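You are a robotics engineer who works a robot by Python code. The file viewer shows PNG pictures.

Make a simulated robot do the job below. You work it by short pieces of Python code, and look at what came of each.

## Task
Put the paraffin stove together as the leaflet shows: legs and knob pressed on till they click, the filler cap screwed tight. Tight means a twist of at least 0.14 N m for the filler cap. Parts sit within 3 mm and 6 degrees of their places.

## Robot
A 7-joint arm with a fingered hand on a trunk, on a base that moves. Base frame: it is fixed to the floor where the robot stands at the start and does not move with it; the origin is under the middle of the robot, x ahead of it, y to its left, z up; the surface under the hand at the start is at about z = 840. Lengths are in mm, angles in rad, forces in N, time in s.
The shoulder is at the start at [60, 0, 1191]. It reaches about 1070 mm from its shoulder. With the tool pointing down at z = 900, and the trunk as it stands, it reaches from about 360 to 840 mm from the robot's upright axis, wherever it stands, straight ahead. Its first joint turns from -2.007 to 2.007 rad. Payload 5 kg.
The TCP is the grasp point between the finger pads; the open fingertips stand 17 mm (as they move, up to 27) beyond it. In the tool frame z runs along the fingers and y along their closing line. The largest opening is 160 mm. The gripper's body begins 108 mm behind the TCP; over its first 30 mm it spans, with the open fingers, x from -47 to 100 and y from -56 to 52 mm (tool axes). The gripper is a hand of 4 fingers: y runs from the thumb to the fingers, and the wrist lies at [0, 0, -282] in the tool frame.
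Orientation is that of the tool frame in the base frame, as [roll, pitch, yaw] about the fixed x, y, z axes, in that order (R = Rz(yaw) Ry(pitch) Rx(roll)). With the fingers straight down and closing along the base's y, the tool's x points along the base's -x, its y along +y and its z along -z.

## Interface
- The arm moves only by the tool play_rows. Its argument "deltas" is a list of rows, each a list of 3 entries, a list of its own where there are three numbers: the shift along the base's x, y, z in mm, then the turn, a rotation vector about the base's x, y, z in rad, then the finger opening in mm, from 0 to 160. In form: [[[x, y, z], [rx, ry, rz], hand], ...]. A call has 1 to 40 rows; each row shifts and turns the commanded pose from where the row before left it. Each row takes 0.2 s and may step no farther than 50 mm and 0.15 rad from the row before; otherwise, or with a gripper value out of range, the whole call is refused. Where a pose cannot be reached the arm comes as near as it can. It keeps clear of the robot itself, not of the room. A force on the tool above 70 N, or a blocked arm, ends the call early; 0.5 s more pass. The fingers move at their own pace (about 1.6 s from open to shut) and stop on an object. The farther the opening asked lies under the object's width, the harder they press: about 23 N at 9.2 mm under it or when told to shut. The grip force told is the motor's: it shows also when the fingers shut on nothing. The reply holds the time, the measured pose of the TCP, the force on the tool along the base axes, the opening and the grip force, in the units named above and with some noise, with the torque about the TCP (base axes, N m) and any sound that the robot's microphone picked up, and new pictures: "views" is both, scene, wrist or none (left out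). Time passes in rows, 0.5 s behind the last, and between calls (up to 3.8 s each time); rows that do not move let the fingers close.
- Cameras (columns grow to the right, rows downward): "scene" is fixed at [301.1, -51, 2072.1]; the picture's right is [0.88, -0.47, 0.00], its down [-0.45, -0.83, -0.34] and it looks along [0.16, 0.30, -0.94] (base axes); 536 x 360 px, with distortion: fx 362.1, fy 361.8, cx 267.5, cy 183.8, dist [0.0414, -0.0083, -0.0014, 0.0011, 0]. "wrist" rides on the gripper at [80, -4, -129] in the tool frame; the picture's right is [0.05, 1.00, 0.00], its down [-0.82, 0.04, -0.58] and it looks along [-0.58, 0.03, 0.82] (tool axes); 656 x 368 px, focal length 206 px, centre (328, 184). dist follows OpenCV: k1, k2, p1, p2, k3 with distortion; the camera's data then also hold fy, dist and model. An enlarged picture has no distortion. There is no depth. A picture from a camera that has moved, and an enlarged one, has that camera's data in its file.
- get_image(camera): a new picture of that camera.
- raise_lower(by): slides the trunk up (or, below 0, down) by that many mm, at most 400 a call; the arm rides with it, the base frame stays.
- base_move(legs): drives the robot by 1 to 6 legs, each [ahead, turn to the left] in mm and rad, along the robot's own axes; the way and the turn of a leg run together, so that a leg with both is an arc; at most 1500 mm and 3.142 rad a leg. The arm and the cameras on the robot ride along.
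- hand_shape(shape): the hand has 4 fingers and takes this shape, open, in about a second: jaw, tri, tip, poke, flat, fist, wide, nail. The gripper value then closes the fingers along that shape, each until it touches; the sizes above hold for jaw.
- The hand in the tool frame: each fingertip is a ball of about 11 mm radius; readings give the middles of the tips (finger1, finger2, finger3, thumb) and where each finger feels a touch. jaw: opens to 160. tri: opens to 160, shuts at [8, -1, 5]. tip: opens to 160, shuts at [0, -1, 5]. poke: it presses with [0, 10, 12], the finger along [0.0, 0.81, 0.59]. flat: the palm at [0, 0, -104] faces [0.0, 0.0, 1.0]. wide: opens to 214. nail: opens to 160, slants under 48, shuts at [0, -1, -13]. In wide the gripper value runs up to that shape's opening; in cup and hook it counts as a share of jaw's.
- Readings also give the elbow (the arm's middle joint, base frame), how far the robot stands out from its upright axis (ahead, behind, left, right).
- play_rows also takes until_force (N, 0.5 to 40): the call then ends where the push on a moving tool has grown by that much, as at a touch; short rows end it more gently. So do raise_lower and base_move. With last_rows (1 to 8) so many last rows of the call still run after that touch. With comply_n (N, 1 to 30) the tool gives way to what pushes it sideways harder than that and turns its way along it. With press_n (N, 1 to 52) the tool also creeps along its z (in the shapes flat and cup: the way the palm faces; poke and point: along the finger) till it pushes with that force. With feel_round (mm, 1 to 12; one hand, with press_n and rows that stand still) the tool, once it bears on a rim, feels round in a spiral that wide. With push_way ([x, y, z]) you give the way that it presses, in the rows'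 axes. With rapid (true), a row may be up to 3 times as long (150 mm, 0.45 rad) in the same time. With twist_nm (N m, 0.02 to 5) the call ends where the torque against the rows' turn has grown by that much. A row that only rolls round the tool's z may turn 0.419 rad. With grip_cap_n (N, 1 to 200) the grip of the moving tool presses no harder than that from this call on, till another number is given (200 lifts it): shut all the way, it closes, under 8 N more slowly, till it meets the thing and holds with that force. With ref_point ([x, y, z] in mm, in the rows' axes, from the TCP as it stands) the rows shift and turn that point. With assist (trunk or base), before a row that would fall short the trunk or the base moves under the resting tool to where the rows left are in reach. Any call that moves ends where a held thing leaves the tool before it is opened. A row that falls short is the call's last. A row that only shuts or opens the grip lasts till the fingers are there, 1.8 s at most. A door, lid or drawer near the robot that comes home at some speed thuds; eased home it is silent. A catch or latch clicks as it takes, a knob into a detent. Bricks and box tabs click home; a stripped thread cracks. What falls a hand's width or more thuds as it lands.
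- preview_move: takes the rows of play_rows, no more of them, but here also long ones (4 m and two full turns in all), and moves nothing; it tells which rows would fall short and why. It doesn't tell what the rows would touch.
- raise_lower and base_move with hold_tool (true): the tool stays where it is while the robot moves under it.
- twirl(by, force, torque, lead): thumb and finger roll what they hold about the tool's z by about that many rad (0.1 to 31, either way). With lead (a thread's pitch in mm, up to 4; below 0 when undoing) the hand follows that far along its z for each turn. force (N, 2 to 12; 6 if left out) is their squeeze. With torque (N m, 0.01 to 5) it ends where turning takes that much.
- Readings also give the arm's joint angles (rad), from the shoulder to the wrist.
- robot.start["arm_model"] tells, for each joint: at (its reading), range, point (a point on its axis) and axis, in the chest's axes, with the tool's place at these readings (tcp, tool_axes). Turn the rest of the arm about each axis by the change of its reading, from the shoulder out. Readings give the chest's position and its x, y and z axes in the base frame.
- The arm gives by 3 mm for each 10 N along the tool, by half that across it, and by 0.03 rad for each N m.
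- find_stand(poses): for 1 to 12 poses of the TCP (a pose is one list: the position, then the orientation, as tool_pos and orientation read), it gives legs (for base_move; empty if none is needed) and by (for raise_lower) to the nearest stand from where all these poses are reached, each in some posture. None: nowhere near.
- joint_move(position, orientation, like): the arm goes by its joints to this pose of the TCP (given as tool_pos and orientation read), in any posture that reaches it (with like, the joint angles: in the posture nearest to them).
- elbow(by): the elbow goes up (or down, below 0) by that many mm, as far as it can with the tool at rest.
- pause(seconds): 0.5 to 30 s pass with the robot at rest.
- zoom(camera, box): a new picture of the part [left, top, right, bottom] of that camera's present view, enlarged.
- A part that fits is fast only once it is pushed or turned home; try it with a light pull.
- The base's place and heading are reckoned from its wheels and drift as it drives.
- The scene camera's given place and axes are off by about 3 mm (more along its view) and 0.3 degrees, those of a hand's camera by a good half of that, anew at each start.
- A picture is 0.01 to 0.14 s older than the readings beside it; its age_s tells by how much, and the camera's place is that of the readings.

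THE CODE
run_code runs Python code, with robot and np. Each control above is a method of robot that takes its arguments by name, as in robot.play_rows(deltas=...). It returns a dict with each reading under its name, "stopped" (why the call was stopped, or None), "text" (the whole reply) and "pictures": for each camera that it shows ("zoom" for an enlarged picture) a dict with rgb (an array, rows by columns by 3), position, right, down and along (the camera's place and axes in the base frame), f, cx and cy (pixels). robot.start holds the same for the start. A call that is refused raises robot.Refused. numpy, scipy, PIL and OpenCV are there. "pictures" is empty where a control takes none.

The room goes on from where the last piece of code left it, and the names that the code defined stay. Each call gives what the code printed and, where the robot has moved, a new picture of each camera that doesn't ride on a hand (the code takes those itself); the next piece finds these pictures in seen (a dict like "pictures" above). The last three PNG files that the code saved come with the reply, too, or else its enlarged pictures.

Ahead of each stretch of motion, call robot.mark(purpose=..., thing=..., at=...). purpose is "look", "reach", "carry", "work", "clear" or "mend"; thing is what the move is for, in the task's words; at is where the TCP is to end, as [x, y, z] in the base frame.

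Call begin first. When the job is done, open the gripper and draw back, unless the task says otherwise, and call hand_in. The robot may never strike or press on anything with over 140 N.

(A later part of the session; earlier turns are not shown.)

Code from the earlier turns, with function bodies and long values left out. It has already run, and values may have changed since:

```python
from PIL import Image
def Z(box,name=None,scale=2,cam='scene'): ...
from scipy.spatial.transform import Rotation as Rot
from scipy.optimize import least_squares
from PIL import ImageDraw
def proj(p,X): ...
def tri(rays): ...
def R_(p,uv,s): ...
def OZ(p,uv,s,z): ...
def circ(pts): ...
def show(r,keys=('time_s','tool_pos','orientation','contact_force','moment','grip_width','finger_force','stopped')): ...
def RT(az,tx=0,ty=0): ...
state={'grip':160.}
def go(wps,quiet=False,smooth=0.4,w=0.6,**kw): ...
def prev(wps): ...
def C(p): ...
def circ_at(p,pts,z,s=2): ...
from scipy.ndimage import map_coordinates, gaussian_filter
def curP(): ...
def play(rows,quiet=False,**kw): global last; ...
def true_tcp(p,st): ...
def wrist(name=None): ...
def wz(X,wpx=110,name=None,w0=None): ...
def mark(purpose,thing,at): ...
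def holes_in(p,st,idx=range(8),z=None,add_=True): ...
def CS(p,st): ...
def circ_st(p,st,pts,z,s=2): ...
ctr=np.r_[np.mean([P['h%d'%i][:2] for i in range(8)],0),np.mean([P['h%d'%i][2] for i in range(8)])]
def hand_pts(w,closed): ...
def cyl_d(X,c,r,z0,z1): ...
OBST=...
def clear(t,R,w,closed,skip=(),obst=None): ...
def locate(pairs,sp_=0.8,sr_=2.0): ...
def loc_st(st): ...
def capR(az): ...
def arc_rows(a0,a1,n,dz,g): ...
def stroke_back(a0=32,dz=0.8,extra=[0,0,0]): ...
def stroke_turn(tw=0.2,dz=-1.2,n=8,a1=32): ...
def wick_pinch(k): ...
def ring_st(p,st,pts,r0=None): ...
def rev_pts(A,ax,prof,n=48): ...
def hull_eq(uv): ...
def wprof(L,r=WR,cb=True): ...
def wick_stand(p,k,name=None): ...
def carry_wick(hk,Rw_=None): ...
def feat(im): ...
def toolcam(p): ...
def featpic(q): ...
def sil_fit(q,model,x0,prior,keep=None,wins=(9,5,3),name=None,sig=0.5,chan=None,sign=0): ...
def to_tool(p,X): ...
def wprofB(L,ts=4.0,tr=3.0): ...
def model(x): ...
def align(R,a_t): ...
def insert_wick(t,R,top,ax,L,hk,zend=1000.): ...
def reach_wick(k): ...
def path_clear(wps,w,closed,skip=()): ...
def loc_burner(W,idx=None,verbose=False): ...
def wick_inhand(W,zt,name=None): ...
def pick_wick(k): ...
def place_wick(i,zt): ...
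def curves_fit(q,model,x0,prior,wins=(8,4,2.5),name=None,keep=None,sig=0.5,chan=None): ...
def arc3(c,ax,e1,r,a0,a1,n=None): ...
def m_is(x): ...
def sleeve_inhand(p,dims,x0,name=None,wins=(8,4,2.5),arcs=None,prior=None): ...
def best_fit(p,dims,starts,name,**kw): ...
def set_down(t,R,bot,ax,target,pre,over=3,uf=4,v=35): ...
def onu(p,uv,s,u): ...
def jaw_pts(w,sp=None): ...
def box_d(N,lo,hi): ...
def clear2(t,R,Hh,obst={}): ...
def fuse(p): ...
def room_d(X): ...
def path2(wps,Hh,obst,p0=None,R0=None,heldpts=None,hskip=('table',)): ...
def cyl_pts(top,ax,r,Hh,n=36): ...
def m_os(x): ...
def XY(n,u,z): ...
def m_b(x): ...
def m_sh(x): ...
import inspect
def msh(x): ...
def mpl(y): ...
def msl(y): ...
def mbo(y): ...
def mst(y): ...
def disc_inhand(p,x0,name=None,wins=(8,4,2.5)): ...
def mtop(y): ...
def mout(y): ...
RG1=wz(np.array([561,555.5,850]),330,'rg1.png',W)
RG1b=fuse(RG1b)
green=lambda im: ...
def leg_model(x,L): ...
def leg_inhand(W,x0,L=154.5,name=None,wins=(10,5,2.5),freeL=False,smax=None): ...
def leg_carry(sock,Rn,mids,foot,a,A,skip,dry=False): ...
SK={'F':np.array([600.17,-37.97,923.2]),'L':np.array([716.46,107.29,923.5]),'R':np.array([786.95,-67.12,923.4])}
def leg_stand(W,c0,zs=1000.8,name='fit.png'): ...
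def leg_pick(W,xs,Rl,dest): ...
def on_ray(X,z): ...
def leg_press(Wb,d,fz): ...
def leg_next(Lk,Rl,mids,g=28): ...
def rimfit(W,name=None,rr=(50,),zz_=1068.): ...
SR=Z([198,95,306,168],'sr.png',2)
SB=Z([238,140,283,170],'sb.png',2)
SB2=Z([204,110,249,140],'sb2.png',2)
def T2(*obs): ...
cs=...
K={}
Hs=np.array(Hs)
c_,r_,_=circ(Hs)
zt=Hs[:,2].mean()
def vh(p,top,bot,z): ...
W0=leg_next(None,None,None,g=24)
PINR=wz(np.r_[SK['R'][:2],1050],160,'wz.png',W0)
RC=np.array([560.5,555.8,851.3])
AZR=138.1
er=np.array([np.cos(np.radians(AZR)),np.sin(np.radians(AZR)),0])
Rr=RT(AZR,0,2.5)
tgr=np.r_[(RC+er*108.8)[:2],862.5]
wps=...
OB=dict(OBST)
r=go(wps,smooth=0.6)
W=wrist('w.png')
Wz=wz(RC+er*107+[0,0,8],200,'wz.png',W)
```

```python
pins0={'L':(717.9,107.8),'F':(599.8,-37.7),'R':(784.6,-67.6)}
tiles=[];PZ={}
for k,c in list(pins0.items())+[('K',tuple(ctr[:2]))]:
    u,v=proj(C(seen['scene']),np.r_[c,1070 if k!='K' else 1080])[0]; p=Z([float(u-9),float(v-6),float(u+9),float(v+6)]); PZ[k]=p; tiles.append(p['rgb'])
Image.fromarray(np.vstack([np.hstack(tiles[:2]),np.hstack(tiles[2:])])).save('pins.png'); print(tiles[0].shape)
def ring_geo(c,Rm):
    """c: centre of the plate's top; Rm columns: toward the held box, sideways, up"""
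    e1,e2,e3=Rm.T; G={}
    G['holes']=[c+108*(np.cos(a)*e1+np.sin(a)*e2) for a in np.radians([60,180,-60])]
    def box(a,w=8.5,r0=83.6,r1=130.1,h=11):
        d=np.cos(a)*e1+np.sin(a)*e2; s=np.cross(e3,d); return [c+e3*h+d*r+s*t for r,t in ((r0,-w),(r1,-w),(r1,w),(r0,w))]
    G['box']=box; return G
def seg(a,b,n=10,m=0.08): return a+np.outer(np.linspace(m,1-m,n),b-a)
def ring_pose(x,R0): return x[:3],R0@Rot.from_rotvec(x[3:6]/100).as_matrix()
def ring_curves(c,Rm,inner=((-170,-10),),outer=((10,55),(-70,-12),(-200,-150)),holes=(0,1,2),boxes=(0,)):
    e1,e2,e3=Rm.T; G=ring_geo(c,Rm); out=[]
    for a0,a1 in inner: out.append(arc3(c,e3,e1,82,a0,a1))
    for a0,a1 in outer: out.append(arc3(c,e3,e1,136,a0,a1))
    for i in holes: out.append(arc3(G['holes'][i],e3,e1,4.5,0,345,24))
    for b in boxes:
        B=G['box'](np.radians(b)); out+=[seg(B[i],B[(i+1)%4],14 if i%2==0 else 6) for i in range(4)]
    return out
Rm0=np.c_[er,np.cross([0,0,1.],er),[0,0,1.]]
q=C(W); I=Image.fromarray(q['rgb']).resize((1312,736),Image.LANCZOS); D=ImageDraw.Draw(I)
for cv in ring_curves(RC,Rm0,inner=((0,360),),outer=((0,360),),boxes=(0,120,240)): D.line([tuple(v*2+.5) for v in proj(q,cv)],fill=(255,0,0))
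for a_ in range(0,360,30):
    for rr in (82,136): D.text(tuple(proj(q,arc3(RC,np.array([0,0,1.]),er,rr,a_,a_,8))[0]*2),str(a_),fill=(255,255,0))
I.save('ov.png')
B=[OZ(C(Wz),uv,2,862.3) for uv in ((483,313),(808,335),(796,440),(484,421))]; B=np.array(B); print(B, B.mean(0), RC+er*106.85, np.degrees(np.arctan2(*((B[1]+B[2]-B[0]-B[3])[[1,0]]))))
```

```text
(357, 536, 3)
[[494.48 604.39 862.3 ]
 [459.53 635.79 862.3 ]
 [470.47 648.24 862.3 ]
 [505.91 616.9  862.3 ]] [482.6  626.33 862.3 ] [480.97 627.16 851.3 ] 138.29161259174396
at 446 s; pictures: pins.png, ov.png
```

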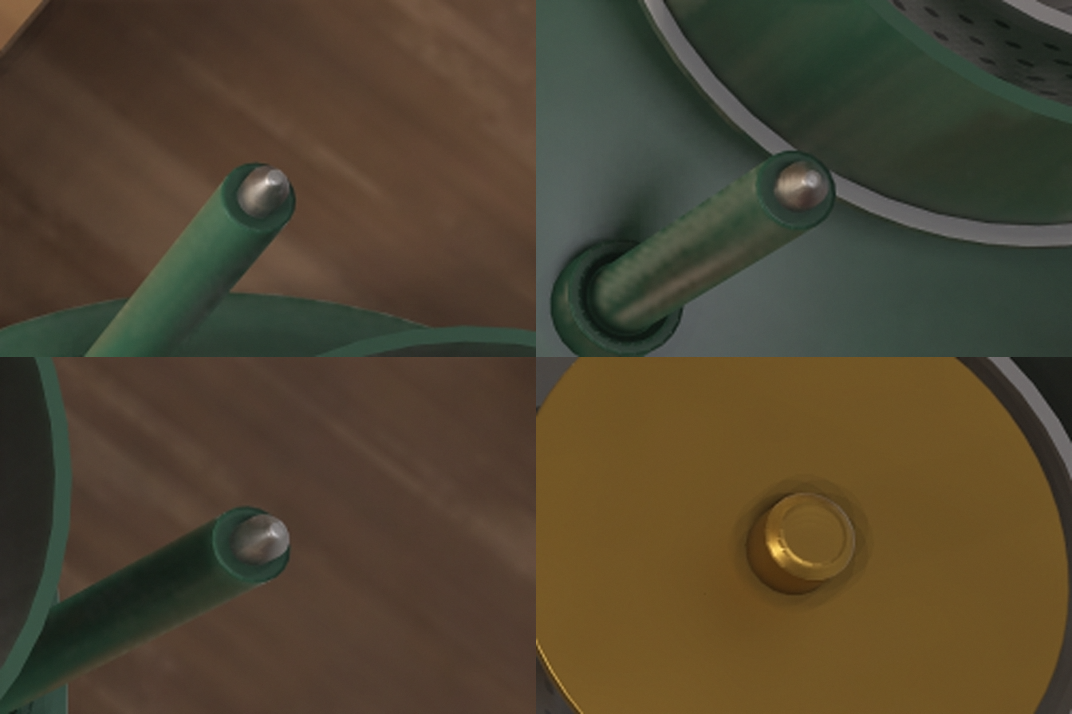

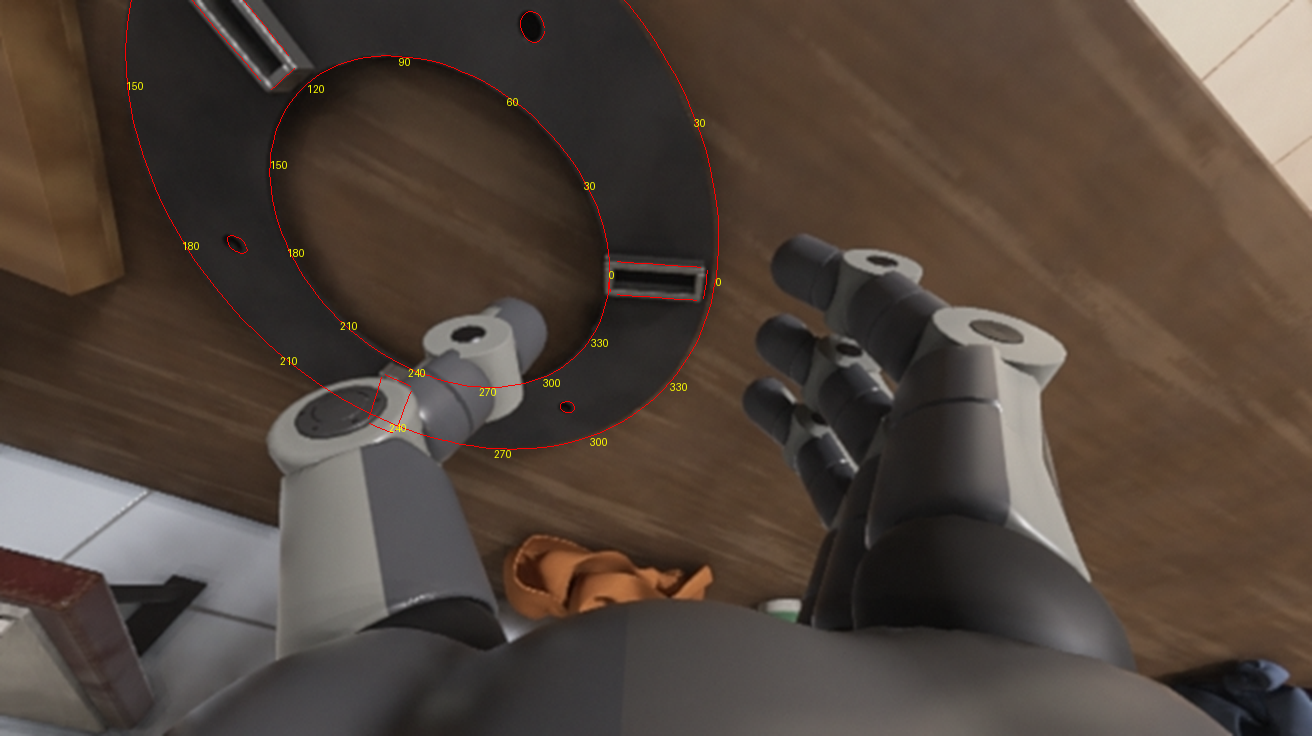

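```python
PINS={}
for k,uv,z in (('L',(259,199),1059.3),('F',(261,190),1059.3),('R',(251,187),1059.3),('K',(276,174),1082)):
    PINS[k]=OZ(C(PZ[k]),uv,1,z); print(k,PINS[k])
pc,pr,_=circ([PINS[k] for k in 'LFR']); print(pc,pr,[round(float(np.degrees(np.arctan2(*(PINS[k][:2]-pc)[::-1]))),2) for k in 'LFR'])
tgr=np.r_[(B.mean(0)+er*1.9)[:2],862.5]; Rr=RT(138.2,0,2.5)
state['pose']=(W['tcp'],W['R'])
r=go([(tgr+[0,0,30],Rr,80,60)],smooth=0.3,quiet=True) if False else None
r=go([(tgr+[0,0,35],Rr,78,50),(tgr-[0,0,4],Rr,78,50)],smooth=0.2,until_force=2.5); print(r['fingertips'])
W=wrist('w.png'); Wz=wz(RC+er*107+[0,0,8],200,'wz.png',W)
```

```text
L [ 718.56  107.15 1059.3 ]
F [ 600.94  -38.7  1059.3 ]
R [ 786.2   -67.54 1059.3 ]
K [ 702.3     0.62 1082.  ]
[701.88   0.25] 108.19129915052696 [81.13, -158.9, -38.8]
{'time_s': 449.5, 'tool_pos': [477.0, 627.9, 860.0], 'orientation': [-3.101, 0.002, -2.299], 'contact_force': [0.7, 0.1, 1.0], 'moment': [0.01, 0.06, 0.01], 'grip_width': 77.6, 'finger_force': 0.1, 'stopped': "stopped in row 8: the force on the tool changed by as much as was asked; the commanded pose now lies on the row's line, as far along as the tool got"}
   touch: [[34.2, 49.7, 19.5], [3.5, 50.0, 19.0], -, -] | stopped in row 8: the force on the tool changed by as much as was asked; the commanded pose now lies on the row's line, as far along as the tool got
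[[30.0, 48.9, 6.1], [-0.1, 49.4, 6.2], [-29.3, 48.8, 5.5], [-1.0, -51.8, 3.7]]
at 450 s; pictures: scene, w.png, wz.png
```

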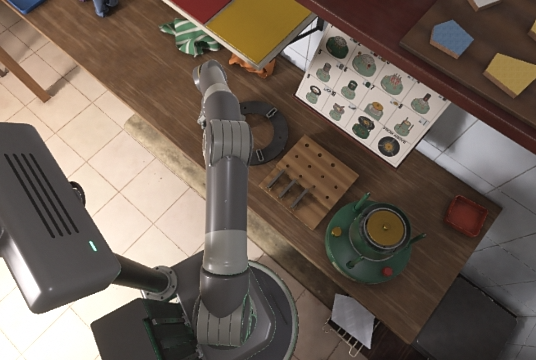

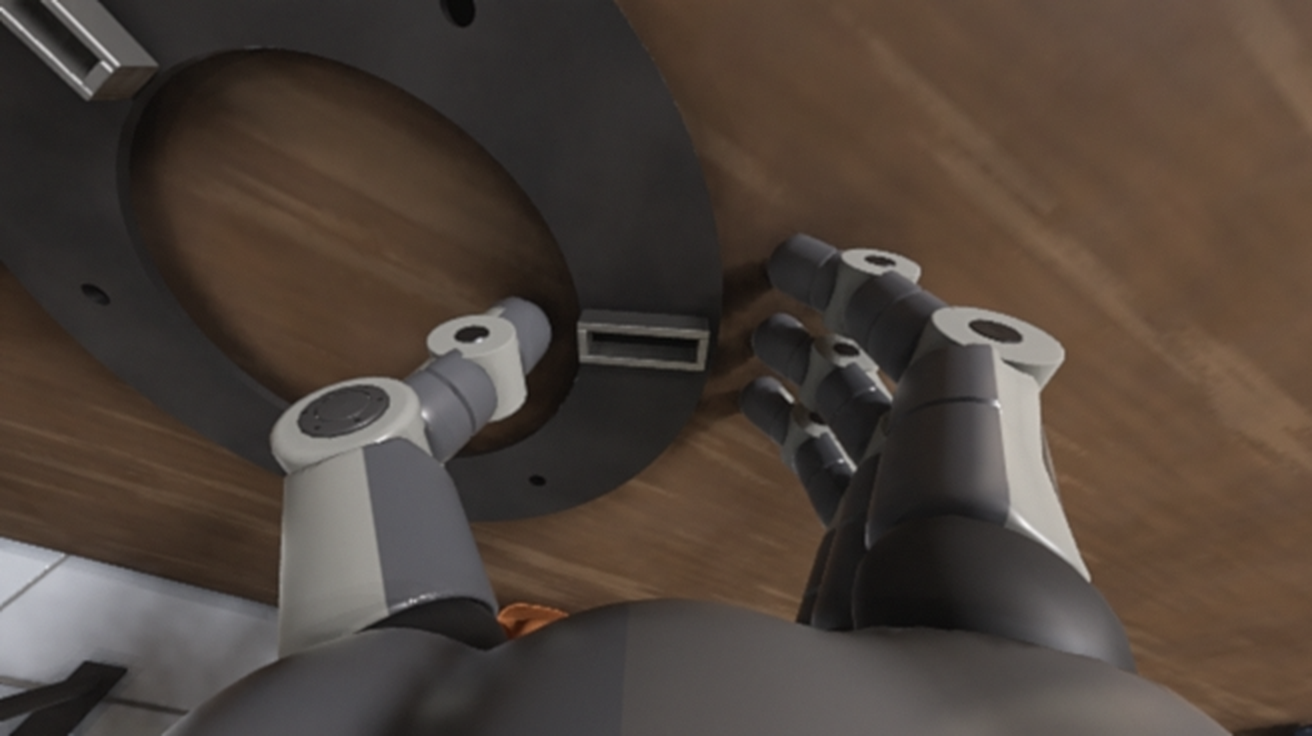

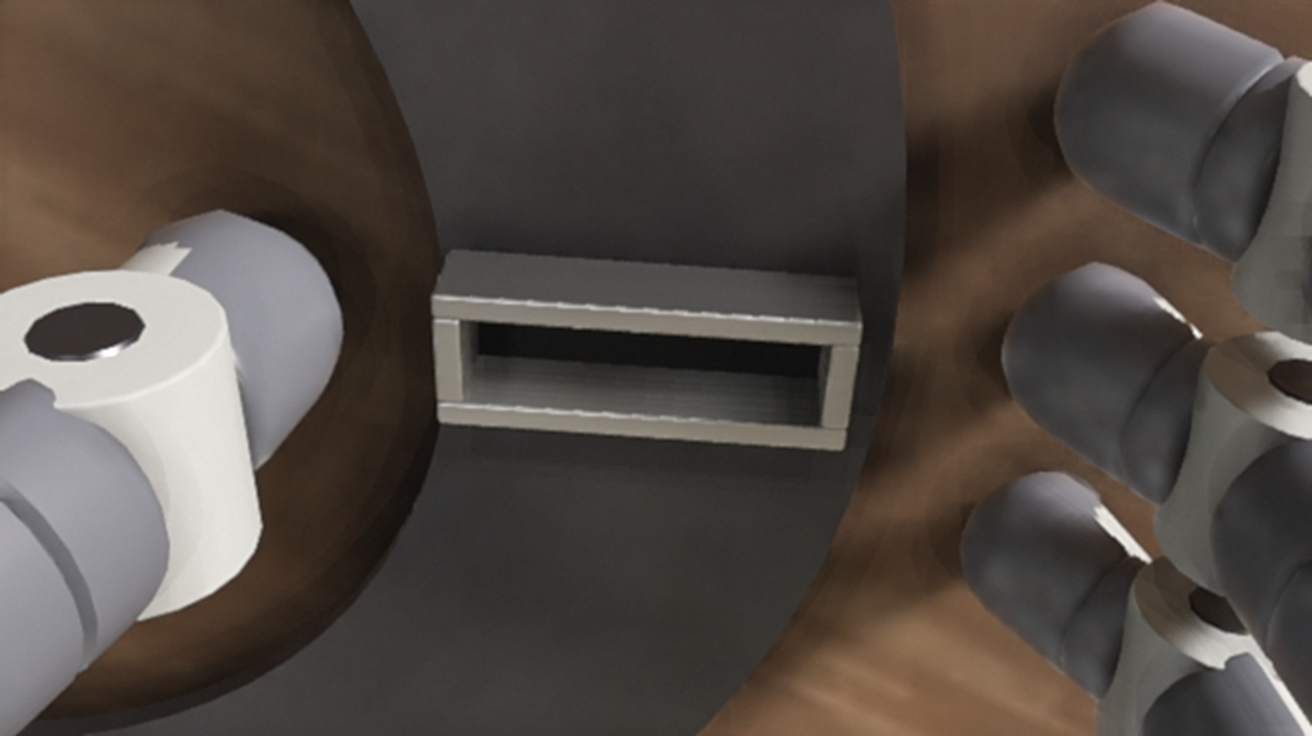

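```python
def ring_inhand(W,c0,R0,name=None,wins=(5,3,2),prior=(30,30,30,30,30,30)):
    """c0,R0 in the tool frame. Fits to several enlarged wrist pictures at once"""
    G=ring_geo(c0,R0); tw=lambda X:W['tcp']+W['R']@X
    pics=[wz(tw(c0+R0[:,0]*107),200,None,W),wz(tw(G['holes'][1]),120,None,W),wz(tw(G['holes'][2]),100,None,W),wz(tw(c0+R0[:,1]*95-R0[:,0]*10),260,None,W)]
    def cur(i,x):
        c,Rm=ring_pose(x,R0)
        if i==0: return ring_curves(c,Rm,inner=((22,45),),outer=((25,38),),holes=(),boxes=())+[seg(*[ring_geo(c,Rm)['box'](0)[j] for j in js],14) for js in ((0,1),(2,3))]
        if i==1: return ring_curves(c,Rm,inner=((160,200),),outer=((180,210),),holes=(1,),boxes=())
        if i==2: return ring_curves(c,Rm,inner=(),outer=((278,325),),holes=(2,),boxes=())
        return ring_curves(c,Rm,inner=((45,105),),outer=(),holes=(0,),boxes=())
    x=np.r_[c0,0,0,0]; x00=x.copy(); Q=[toolcam(p) for p in pics]; IM=[gaussian_filter(feat(q['rgb'].astype(float)),(0.7,0.7,0)) for q in Q]
    for win in wins:
        data=[]
        for i,(q,im) in enumerate(zip(Q,IM)):
            I=[];E=[];N=[];off=0; s=np.arange(-win*1.5,win*1.5+.01,0.25)
            for cv in cur(i,x):
                uv=proj(q,cv); T=np.gradient(uv,axis=0); T/=np.linalg.norm(T,axis=1)[:,None]+1e-9
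                for j in range(len(cv)):
                    n_=np.array([T[j,1],-T[j,0]]); pts=uv[j]+np.outer(s,n_)
                    if pts.min()<1 or pts[:,0].max()>654 or pts[:,1].max()>366: continue
                    pr=np.array([map_coordinates(im[...,k],[pts[:,1],pts[:,0]],order=1) for k in range(im.shape[2])])
                    g=np.convolve(np.linalg.norm(np.gradient(pr,axis=1),axis=0),np.ones(5)/5,'same')*np.exp(-0.5*(s/win/1.5)**2); jj=np.argmax(g)
                    if 2<jj<len(s)-3: I.append(off+j);E.append(pts[jj]);N.append(n_)
                off+=len(cv)
            data.append((np.array(I,int),np.array(E).reshape(-1,2),np.array(N).reshape(-1,2)))
        def res(y): return np.concatenate([((proj(q,np.concatenate(cur(i,y))[I])-E)*N).sum(1) for i,(q,(I,E,N)) in enumerate(zip(Q,data)) if len(I)]+[(y-x00)/np.array(prior)])
        so=least_squares(res,x,loss='cauchy',f_scale=max(0.5,win/4)); x=so.x
    if name:
        T=[]
        for i,(q,(I,E,N)) in enumerate(zip(Q,data)):
            Im=Image.fromarray(q['rgb']); Im=Im.point(lambda v:min(255,int(255*(v/255)**0.7))); D=ImageDraw.Draw(Im)
            for cv in cur(i,x): D.line([tuple(v) for v in proj(q,cv)],fill=(255,0,0))
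            for e in E: D.point(tuple(e),fill=(0,255,255))
            T.append(np.array(Im))
        Image.fromarray(np.vstack([np.hstack(T[:2]),np.hstack(T[2:])])).save(name)
    c,Rm=ring_pose(x,R0); print(' ring fit med',round(float(np.median(abs(so.fun))),2),[len(d[0]) for d in data])
    return c,Rm
Bt=np.array([OZ(C(Wz),uv,2,862.3) for uv in ((432,296),(862,324),(845,449),(439,421))]); print(Bt.mean(0),np.linalg.norm(Bt[0]-Bt[1]),np.linalg.norm(Bt[2]-Bt[3]),to_tool(Wz,Bt.mean(0)))
c0=to_tool(Wz,Bt.mean(0)-er*106.85-[0,0,11]); R0=Wz['R'].T@Rm0
cR,RmR=ring_inhand(W,c0,R0,'rf.png',wins=(8,5,3,2))
Bx=np.array(ring_geo(cR,RmR)['box'](0)); print('box in tool',Bx, 'ring up in world',W['R']@RmR[:,2], 'centre',W['tcp']+W['R']@cR)
```

```text
[481.09 625.7  862.3 ] 46.81497554872565 47.10395309095107 [-0.21 -3.17 -1.68]
 ring fit med 0.24 [31, 35, 24, 31]
box in tool [[ -8.62 -25.8   -0.83]
 [ -8.79  20.66  -2.68]
 [  8.21  20.72  -2.7 ]
 [  8.38 -25.74  -0.85]] ring up in world [-0.  0.  1.] centre [560.09 554.66 851.55]
at 450 s; pictures: rf.png
```

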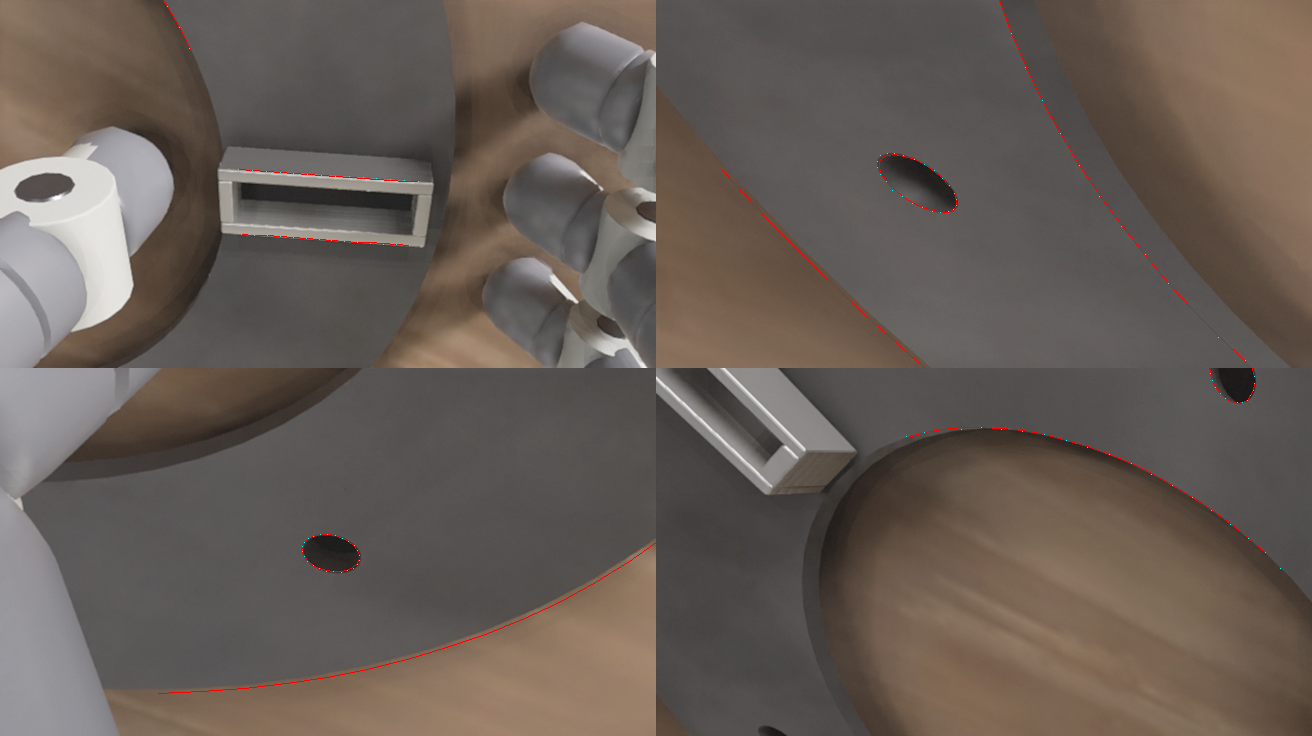

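```python
r=play([[[0,0,2.0],[0,0,0],62],[[0,0,0],[0,0,0],30],[[0,0,0],[0,0,0],30],[[0,0,0],[0,0,0],30]],grip_cap_n=24); print(r['fingertips'])
src=inspect.getsource(ring_curves).replace('136','135'); exec(src)
W=wrist(); cR,RmR=ring_inhand(W,cR+[0,0,2],RmR,'rf.png',wins=(6,3,2))
Bx=np.array(ring_geo(cR,RmR)['box'](0)); print('box in tool',Bx, 'ring up in world',W['R']@RmR[:,2], 'centre',W['tcp']+W['R']@cR)
```

```text
{'time_s': 451.1, 'tool_pos': [477.0, 627.0, 862.5], 'orientation': [-3.108, 0.005, -2.299], 'contact_force': [0.2, -0.9, 0.9], 'moment': [0.16, 0.17, 0.01], 'grip_width': 45.2, 'finger_force': 23.2, 'stopped': None}
   mean force: [0.72, -0.34, 0.12] | touch: [[28.6, 23.5, 9.8], [-0.7, 26.8, 8.5], [-29.0, 22.9, 10.3], [0.2, -26.8, 2.8]]
[[29.9, 30.3, 6.1], [-0.1, 33.9, 5.4], [-30.2, 30.2, 5.5], [0.2, -34.8, 3.9]]
 ring fit med 0.26 [31, 40, 37, 34]
box in tool [[ -9.44 -24.48   0.68]
 [ -9.73  21.99  -0.91]
 [  7.27  22.1   -0.96]
 [  7.56 -24.37   0.63]] ring up in world [-0. -0.  1.] centre [560.11 555.65 851.56]
at 451 s; pictures: scene, rf.png
```

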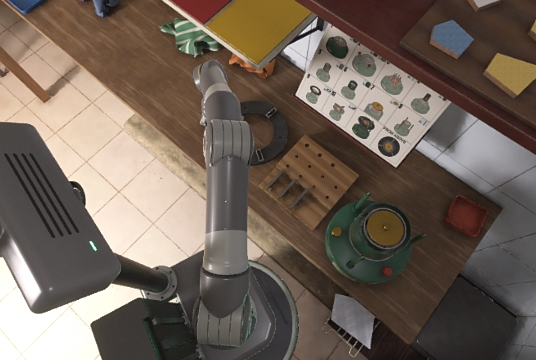

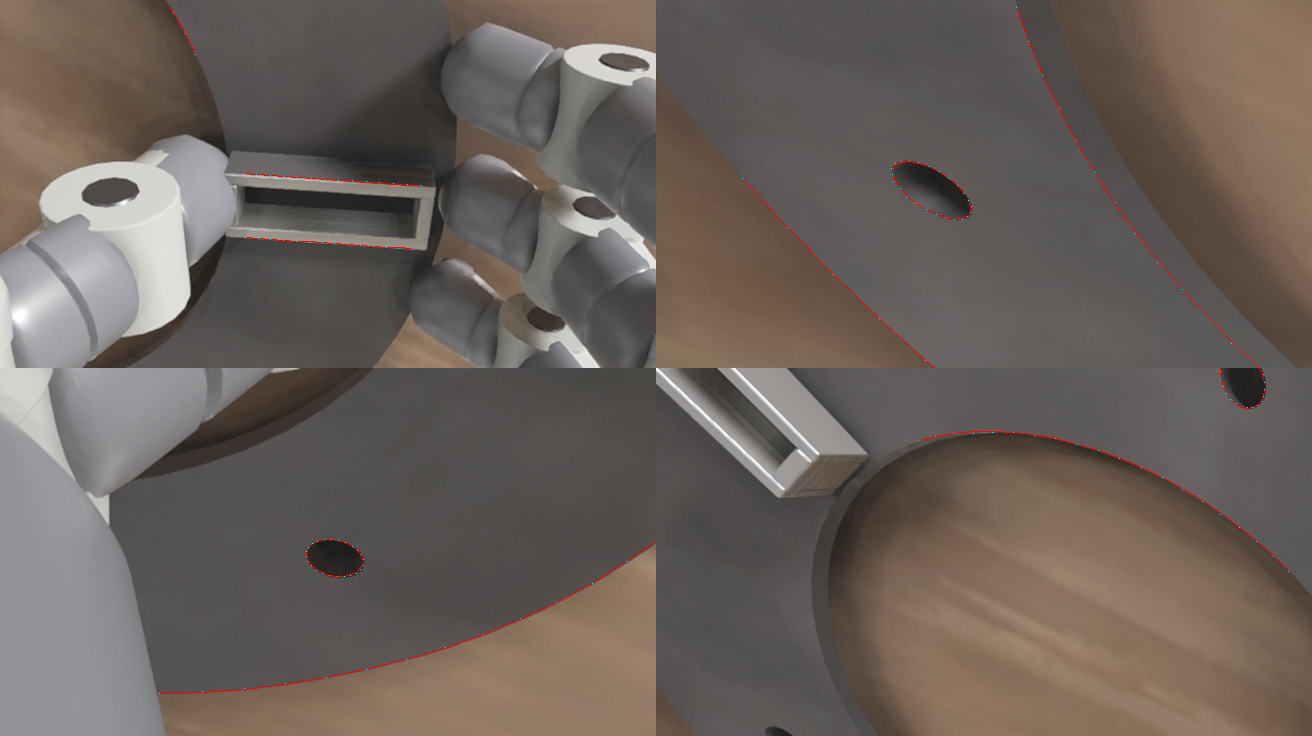

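```python
AZP=141.15; ep=np.array([np.cos(np.radians(AZP)),np.sin(np.radians(AZP)),0])
mark('carry','top ring',np.r_[pc+ep[:2]*109,1078])
r=go([(curP()+[0,0,20],None,None,25)],smooth=0.4); print(r['fingertips'])
W=wrist('w.png')
```

```text
{'time_s': 452.9, 'tool_pos': [479.3, 628.7, 881.9], 'orientation': [-3.101, 0.003, -2.3], 'contact_force': [0.6, -0.4, -0.8], 'moment': [-0.01, -0.02, -0.02], 'grip_width': 29.9, 'finger_force': 0.1, 'stopped': 'stopped in row 6: the held thing left the tool; the commanded pose is now the measured one'}
   stopped in row 6: the held thing left the tool; the commanded pose is now the measured one
[[30.2, 25.2, 6.1], [0.2, 25.2, 5.8], [-30.3, 25.2, 5.8], [0.0, -26.7, 3.2]]
at 453 s; pictures: scene, w.png
```

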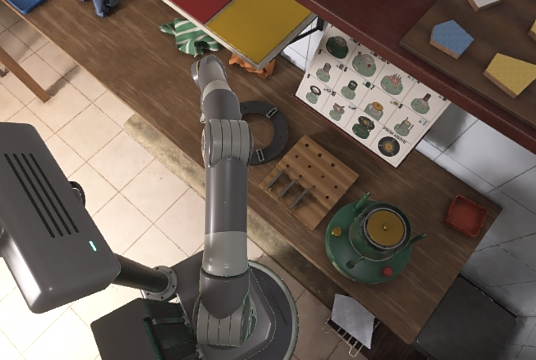

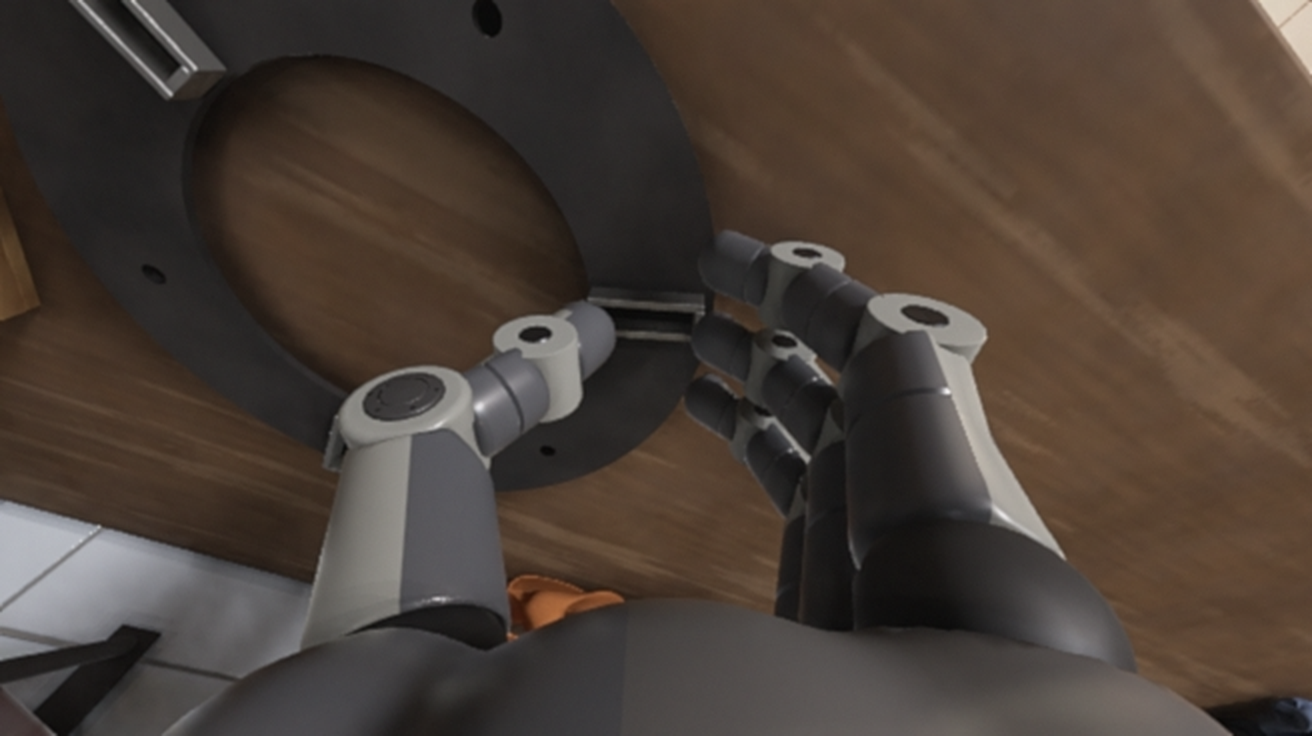

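```python
c0=to_tool(W,np.array([560.1,555.6,851.5])); R0=W['R'].T@Rm0
cR,RmR=ring_inhand(W,c0,R0,'rf.png',wins=(10,6,3,2))
RCw=W['tcp']+W['R']@cR; Rmw=W['R']@RmR; print(RCw,Rmw[:,2],np.degrees(np.arctan2(Rmw[1,0],Rmw[0,0])))
print(r['text'])
```

```text
ring fit med 0.26 [30, 42, 39, 38]
[562.81 555.94 851.82] [-0. -0.  1.] 138.0295808849501
time_s: 452.9
tool_pos: [479.3, 628.7, 881.9]
orientation: [-3.101, 0.003, -2.3]
contact_force: [0.6, -0.4, -0.8]
moment: [-0.01, -0.02, -0.02]
grip_width: 29.9
finger_force: 0.1
shape: jaw
fingertips: [[30.2, 25.2, 6.1], [0.2, 25.2, 5.8], [-30.3, 25.2, 5.8], [0.0, -26.7, 3.2]]
joint angles: [-1.002, 1.023, 0.319, 1.211, -0.691, 1.145, -1.328]
elbow: [386.7, 298.7, 1358.9]
joints allow a turn about the tool's z of: [5.411, -1.745]
trunk travel left (down, up): [-799.0, 191.0]
robot x, y, heading: [147.1, 2.6, 0.001]
stands out: [398.0, 302.0, 710.0, 345.0]
chest position: [150.8, -0.8, 1189.7]
chest axes: [[1.0, 0.0005, 0.0], [-0.0005, 1.0, -0.0002], [0.0, 0.0002, 1.0]]
stopped in row 6: the held thing left the tool; the commanded pose is now the measured one
at 453 s; pictures: rf.png
```

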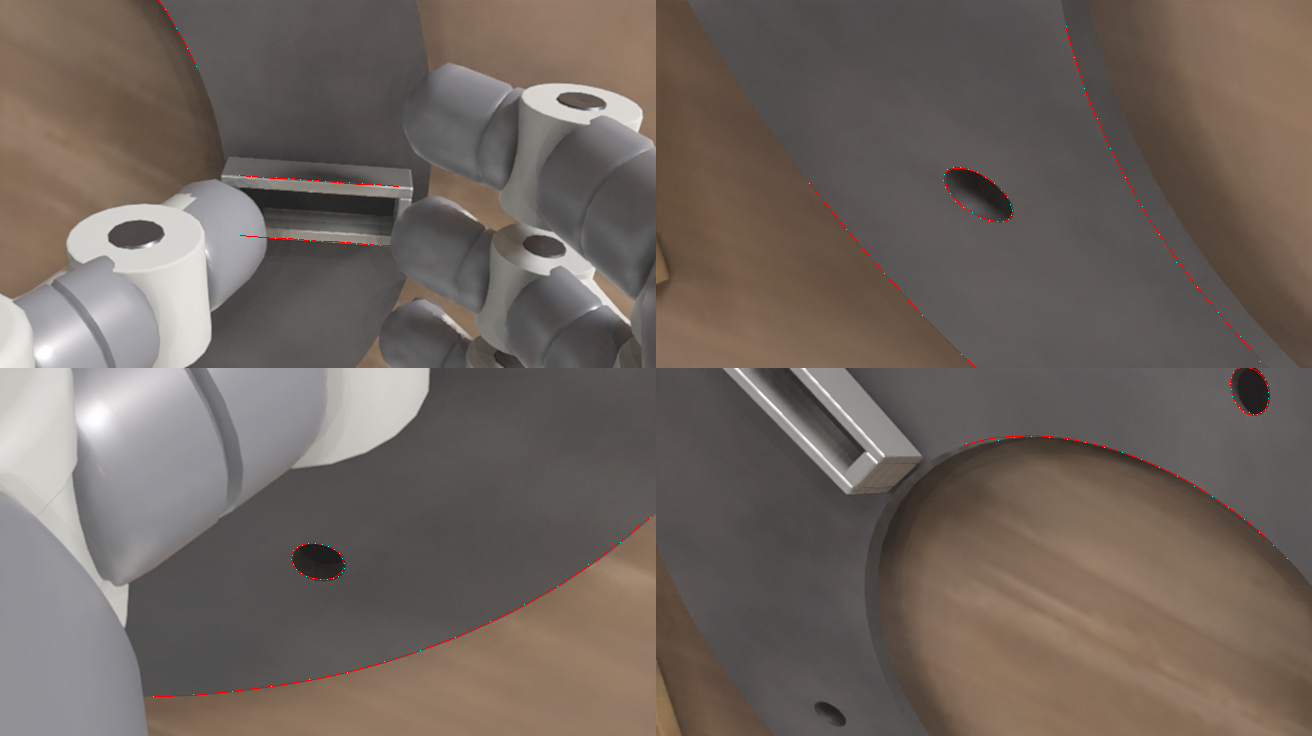

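```python
er=Rmw[:,0].copy(); er[2]=0; er/=np.linalg.norm(er)
tgr=np.r_[(RCw+er*108.6)[:2],860.0]; Rr=RT(138.0,0,2.5)
mark('mend','top ring',tgr)
t=W['tcp'].copy(); state['pose']=(t,W['R'])
r=play([[[0,0,2],[0,0,0],68],[[0,0,0],[0,0,0],68]],quiet=True)
state['pose']=(t+[0,0,2],W['R'])
r=go([(tgr+[0,0,14],Rr,68,25),(tgr-[0,0,4],Rr,68,18)],smooth=0.2,until_force=5); print(r['fingertips'])
W=wrist(); cR,RmR=ring_inhand(W,to_tool(W,RCw),W['R'].T@Rmw,'rf.png',wins=(8,5,3,2))
Bx=np.array(ring_geo(cR,RmR)['box'](0)); print('box in tool',Bx, 'edge',cR+RmR[:,0]*135)
```

```text
{'time_s': 456.1, 'tool_pos': [479.0, 629.2, 860.1], 'orientation': [-3.102, 0.002, -2.299], 'contact_force': [0.9, 0.0, 1.2], 'moment': [0.03, 0.08, 0.02], 'grip_width': 67.3, 'finger_force': 0.1, 'stopped': "stopped in row 9: the force on the tool changed by as much as was asked; the commanded pose now lies on the row's line, as far along as the tool got"}
   touch: [[31.8, 45.7, 19.3], -, -, -] | stopped in row 9: the force on the tool changed by as much as was asked; the commanded pose now lies on the row's line, as far along as the tool got
[[30.1, 43.7, 6.2], [0.8, 44.9, 6.1], [-29.7, 44.0, 6.5], [0.5, -46.0, 4.0]]
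 ring fit med 0.25 [30, 40, 37, 31]
box in tool [[ -8.01 -25.97  -1.12]
 [ -8.15  20.49  -2.92]
 [  8.85  20.54  -2.94]
 [  8.99 -25.92  -1.14]] edge [ 0.35 25.84  7.87]
at 456 s; pictures: scene, rf.png
```

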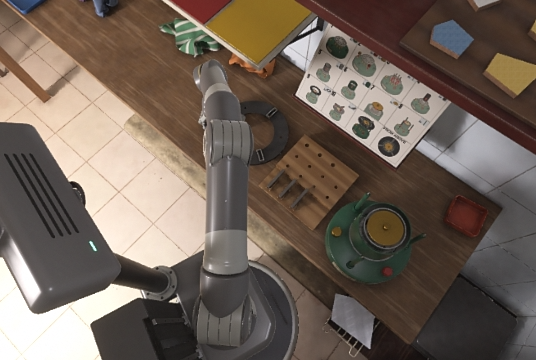

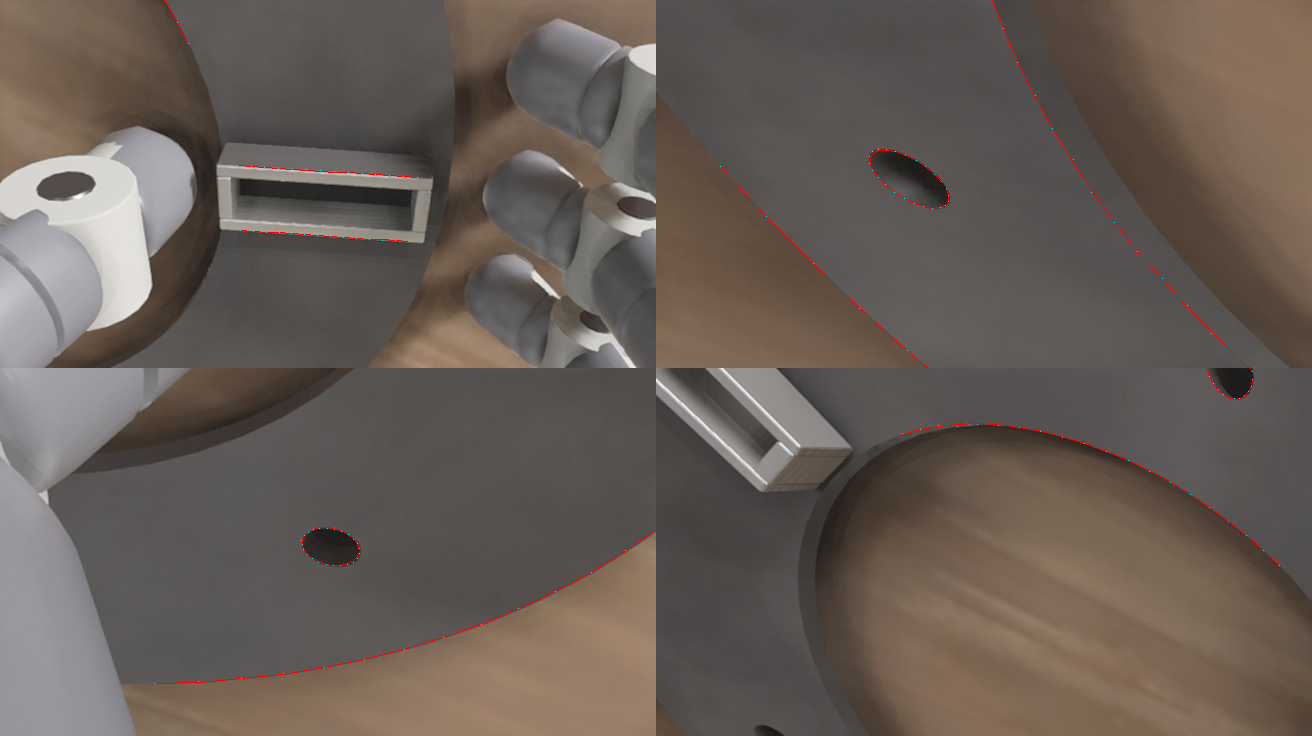

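```python
r=play([[[0,0,-0.8],[0,0,0],56],[[0,0,0],[0,0,0],34],[[0,0,0],[0,0,0],34],[[0,0,0],[0,0,0],34]],grip_cap_n=24); print(r['fingertips'])
def rstat(name=None):
    global cR,RmR,W
    W=wrist(); cR,RmR=ring_inhand(W,cR,RmR,name,wins=(8,5,3,2))
    Bx=np.array(ring_geo(cR,RmR)['box'](0)); print(' box inner top',(Bx[0]+Bx[3])/2,'edge',cR+RmR[:,0]*135,'up',np.round(W['R']@RmR[:,2],3).tolist(),'centre',W['tcp']+W['R']@cR)
rstat()
r=play([[[0,0,1.25],[0,0,0],34]]*4+[[[0,0,0],[0,0,0],34]]*3); print(r['fingertips'])
rstat('rf.png')
```

```text
{'time_s': 457.7, 'tool_pos': [478.9, 629.3, 859.2], 'orientation': [-3.106, 0.004, -2.301], 'contact_force': [-1.0, 0.1, 2.4], 'moment': [0.08, 0.19, -0.02], 'grip_width': 47.3, 'finger_force': 23.3, 'stopped': None}
   mean force: [-0.3, 0.09, 1.81] | touch: [[29.2, 25.3, 7.0], [-0.1, 29.4, 8.9], [-29.5, 24.2, 7.3], [-0.4, -23.7, 3.5]]
[[30.0, 33.2, 5.6], [-0.9, 35.9, 6.1], [-30.3, 32.4, 5.2], [0.0, -33.3, 2.6]]
 ring fit med 0.26 [31, 40, 37, 31]
 box inner top [ -0.2  -23.11  -1.91] edge [-0.4  28.64  7.32] up [-0.002, -0.0, 1.0] centre [559.58 557.38 851.34]
{'time_s': 459.2, 'tool_pos': [480.3, 627.5, 864.3], 'orientation': [-3.107, 0.002, -2.3], 'contact_force': [0.0, -0.6, -2.4], 'moment': [0.1, 0.14, 0.0], 'grip_width': 46.7, 'finger_force': 22.8, 'stopped': None}
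   mean force: [-0.05, 0.02, -2.47] | touch: [[29.0, 24.2, 7.1], [-0.7, 27.9, 6.5], [-29.0, 23.9, 7.2], [-0.4, -24.7, 3.0]]
[[30.2, 32.0, 5.7], [-0.9, 35.9, 6.1], [-30.3, 32.4, 5.2], [0.0, -33.3, 2.6]]
 ring fit med 0.33 [31, 39, 37, 32]
 box inner top [ -0.22 -23.19  -1.37] edge [-0.55 28.55  7.89] up [-0.0, 0.004, 1.0] centre [562.05 555.85 855.18]
at 459 s; pictures: scene, rf.png
```

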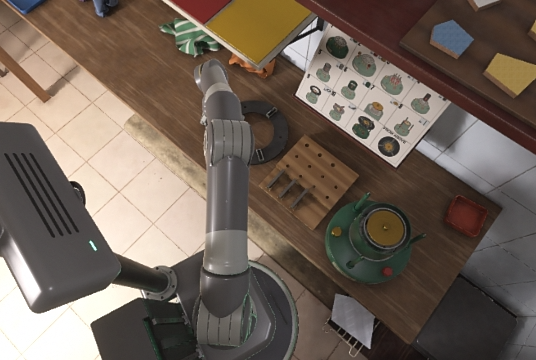

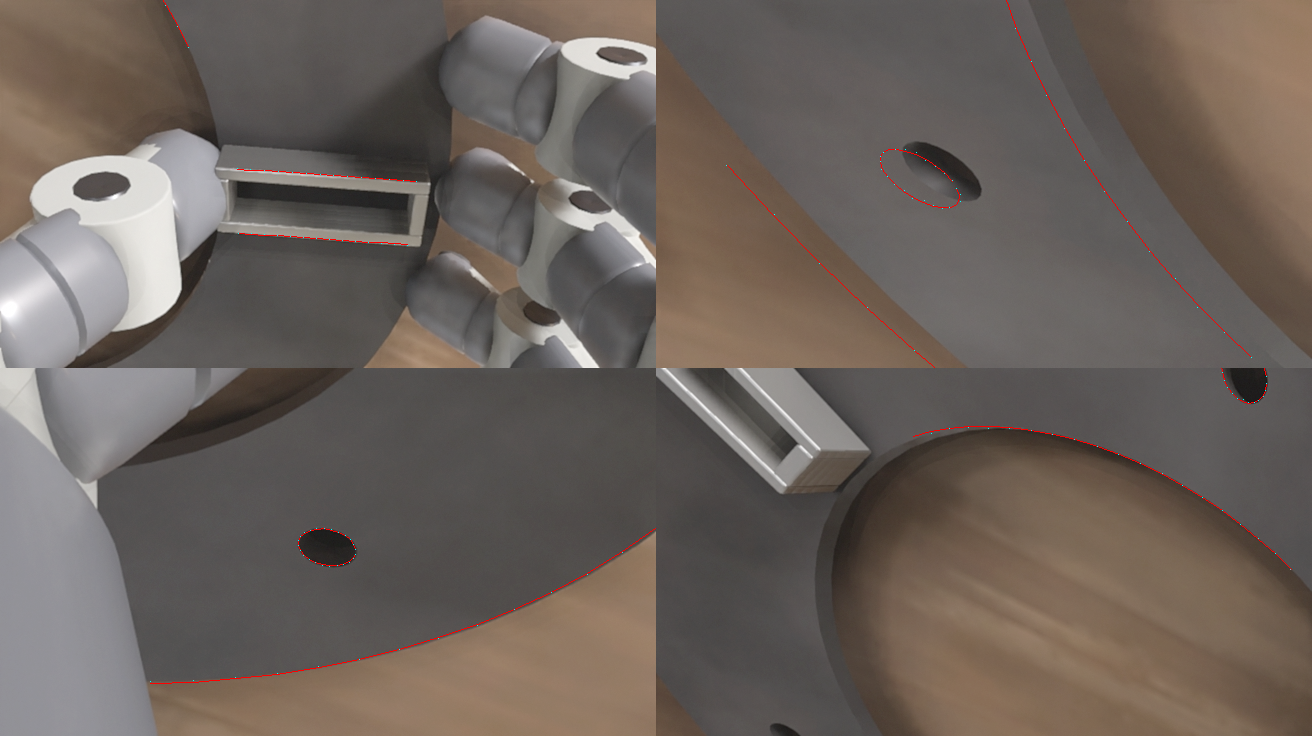

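```python
def tilted(c,Rm,ang):
    pv=c+Rm[:,0]*110; Q=Rot.from_rotvec(-Rm[:,1]*ang).as_matrix(); return pv+Q@(c-pv),Q@Rm
c1,R1=tilted(cR,RmR,0.018)
cR,RmR=c1,R1
rstat('rf.png')
print('far edge z',(W['tcp']+W['R']@(cR-RmR[:,0]*135))[2],'near',(W['tcp']+W['R']@(cR+RmR[:,0]*135))[2])
```

```text
ring fit med 0.25 [31, 41, 37, 31]
 box inner top [ -0.13 -23.63  -1.21] edge [-0.43 28.24  7.3 ] up [0.007, -0.01, 1.0] centre [562.33 555.73 853.82]
far edge z 852.2401238418066 near 855.3982124550619
at 459 s; pictures: rf.png
```

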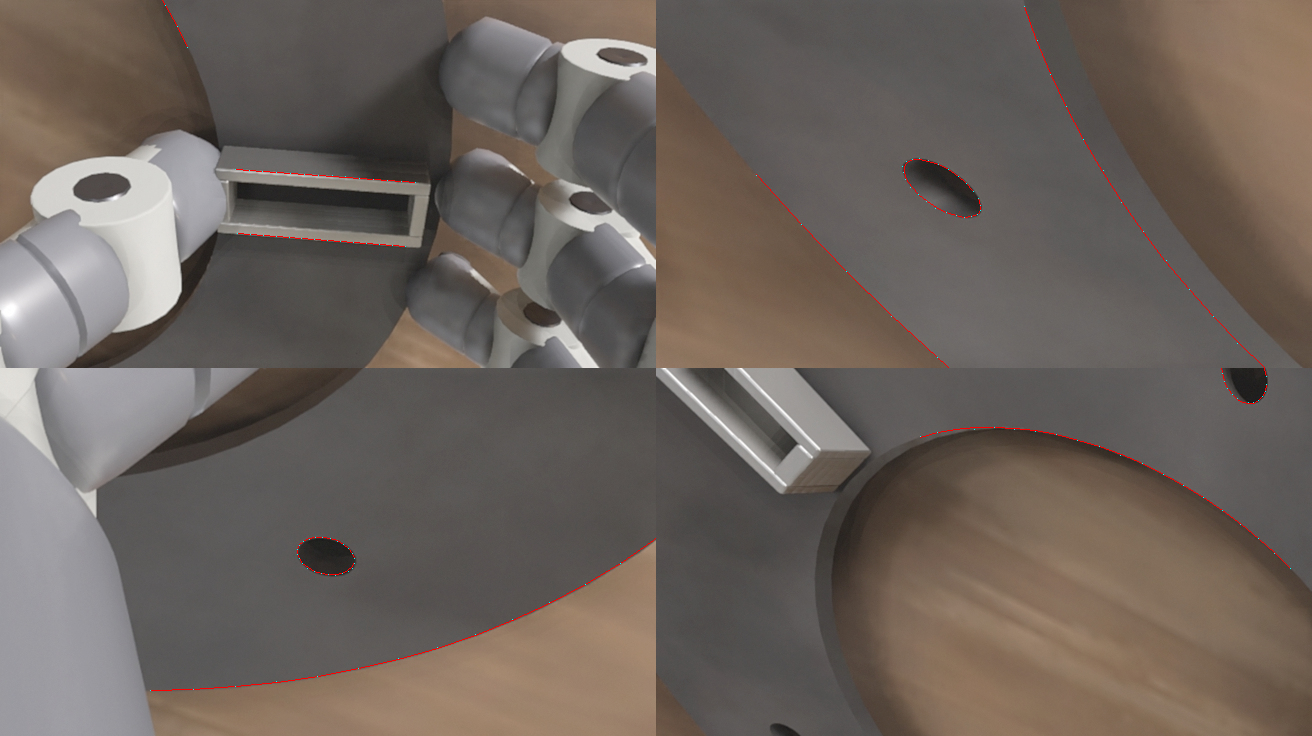

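```python
r=play([[[0,0,2],[0,0,0],34]]*4+[[[0,0,0],[0,0,0],34]]*3); print(r['fingertips'])
def rstat2(name='rf.png',angs=(0,0.015,0.03)):
    global cR,RmR,W
    W=wrist(); best=None
    # far hole first: find the dark blob nearest the prediction to seed the tilt
    p=wz(W['tcp']+W['R']@ring_geo(cR,RmR)['holes'][1],140,None,W); q=toolcam(p); im=gaussian_filter(p['rgb'].astype(float).mean(2),1.0); sc=[]
    A_=np.arange(-0.08,0.16,0.002)
    for an in A_:
        c1,R1=tilted(cR,RmR,an); h=ring_geo(c1,R1)['holes'][1]
        f=lambda r_:map_coordinates(im,proj(q,arc3(h,R1[:,2],R1[:,0],r_,0,345,24))[:,::-1].T,order=1,mode='nearest').mean()
        sc.append(f(6.0)-f(3.5))
    an=A_[int(np.argmax(sc))]; cR,RmR=tilted(cR,RmR,an); print(' seed tilt',round(an,3))
    cR,RmR=ring_inhand(W,cR,RmR,name,wins=(8,5,3,2))
    Bx=np.array(ring_geo(cR,RmR)['box'](0)); tw=lambda X:W['tcp']+W['R']@X
    print(' box inner top',(Bx[0]+Bx[3])/2,'edge',cR+RmR[:,0]*135,'up',np.round(W['R']@RmR[:,2],3).tolist(),'centre',tw(cR),'far z',round(tw(cR-RmR[:,0]*135)[2],1),'near z',round(tw(cR+RmR[:,0]*135)[2],1))
if not r['stopped']: rstat2()
else: W=wrist('w.png')
```

```text
{'time_s': 460.8, 'tool_pos': [480.1, 628.0, 870.4], 'orientation': [-3.097, -0.001, -2.3], 'contact_force': [0.4, 0.1, -3.6], 'moment': [0.22, 0.25, -0.01], 'grip_width': 46.8, 'finger_force': 22.8, 'stopped': None}
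   mean force: [0.01, -0.03, -3.05] | touch: [[29.6, 24.4, 7.2], [0.4, 27.7, 6.8], [-29.2, 23.3, 5.6], [-0.2, -25.2, 3.3]]
[[30.2, 32.0, 5.7], [-0.9, 35.9, 6.1], [-29.8, 32.4, 4.9], [0.7, -35.3, 3.8]]
 seed tilt 0.026
 ring fit med 0.25 [31, 41, 38, 33]
 box inner top [ -0.11 -24.13  -0.41] edge [-0.44 27.94  6.75] up [0.017, -0.026, 1.0] centre [561.17 556.63 858.88] far z 854.8 near z 863.0
at 461 s; pictures: scene, rf.png
```

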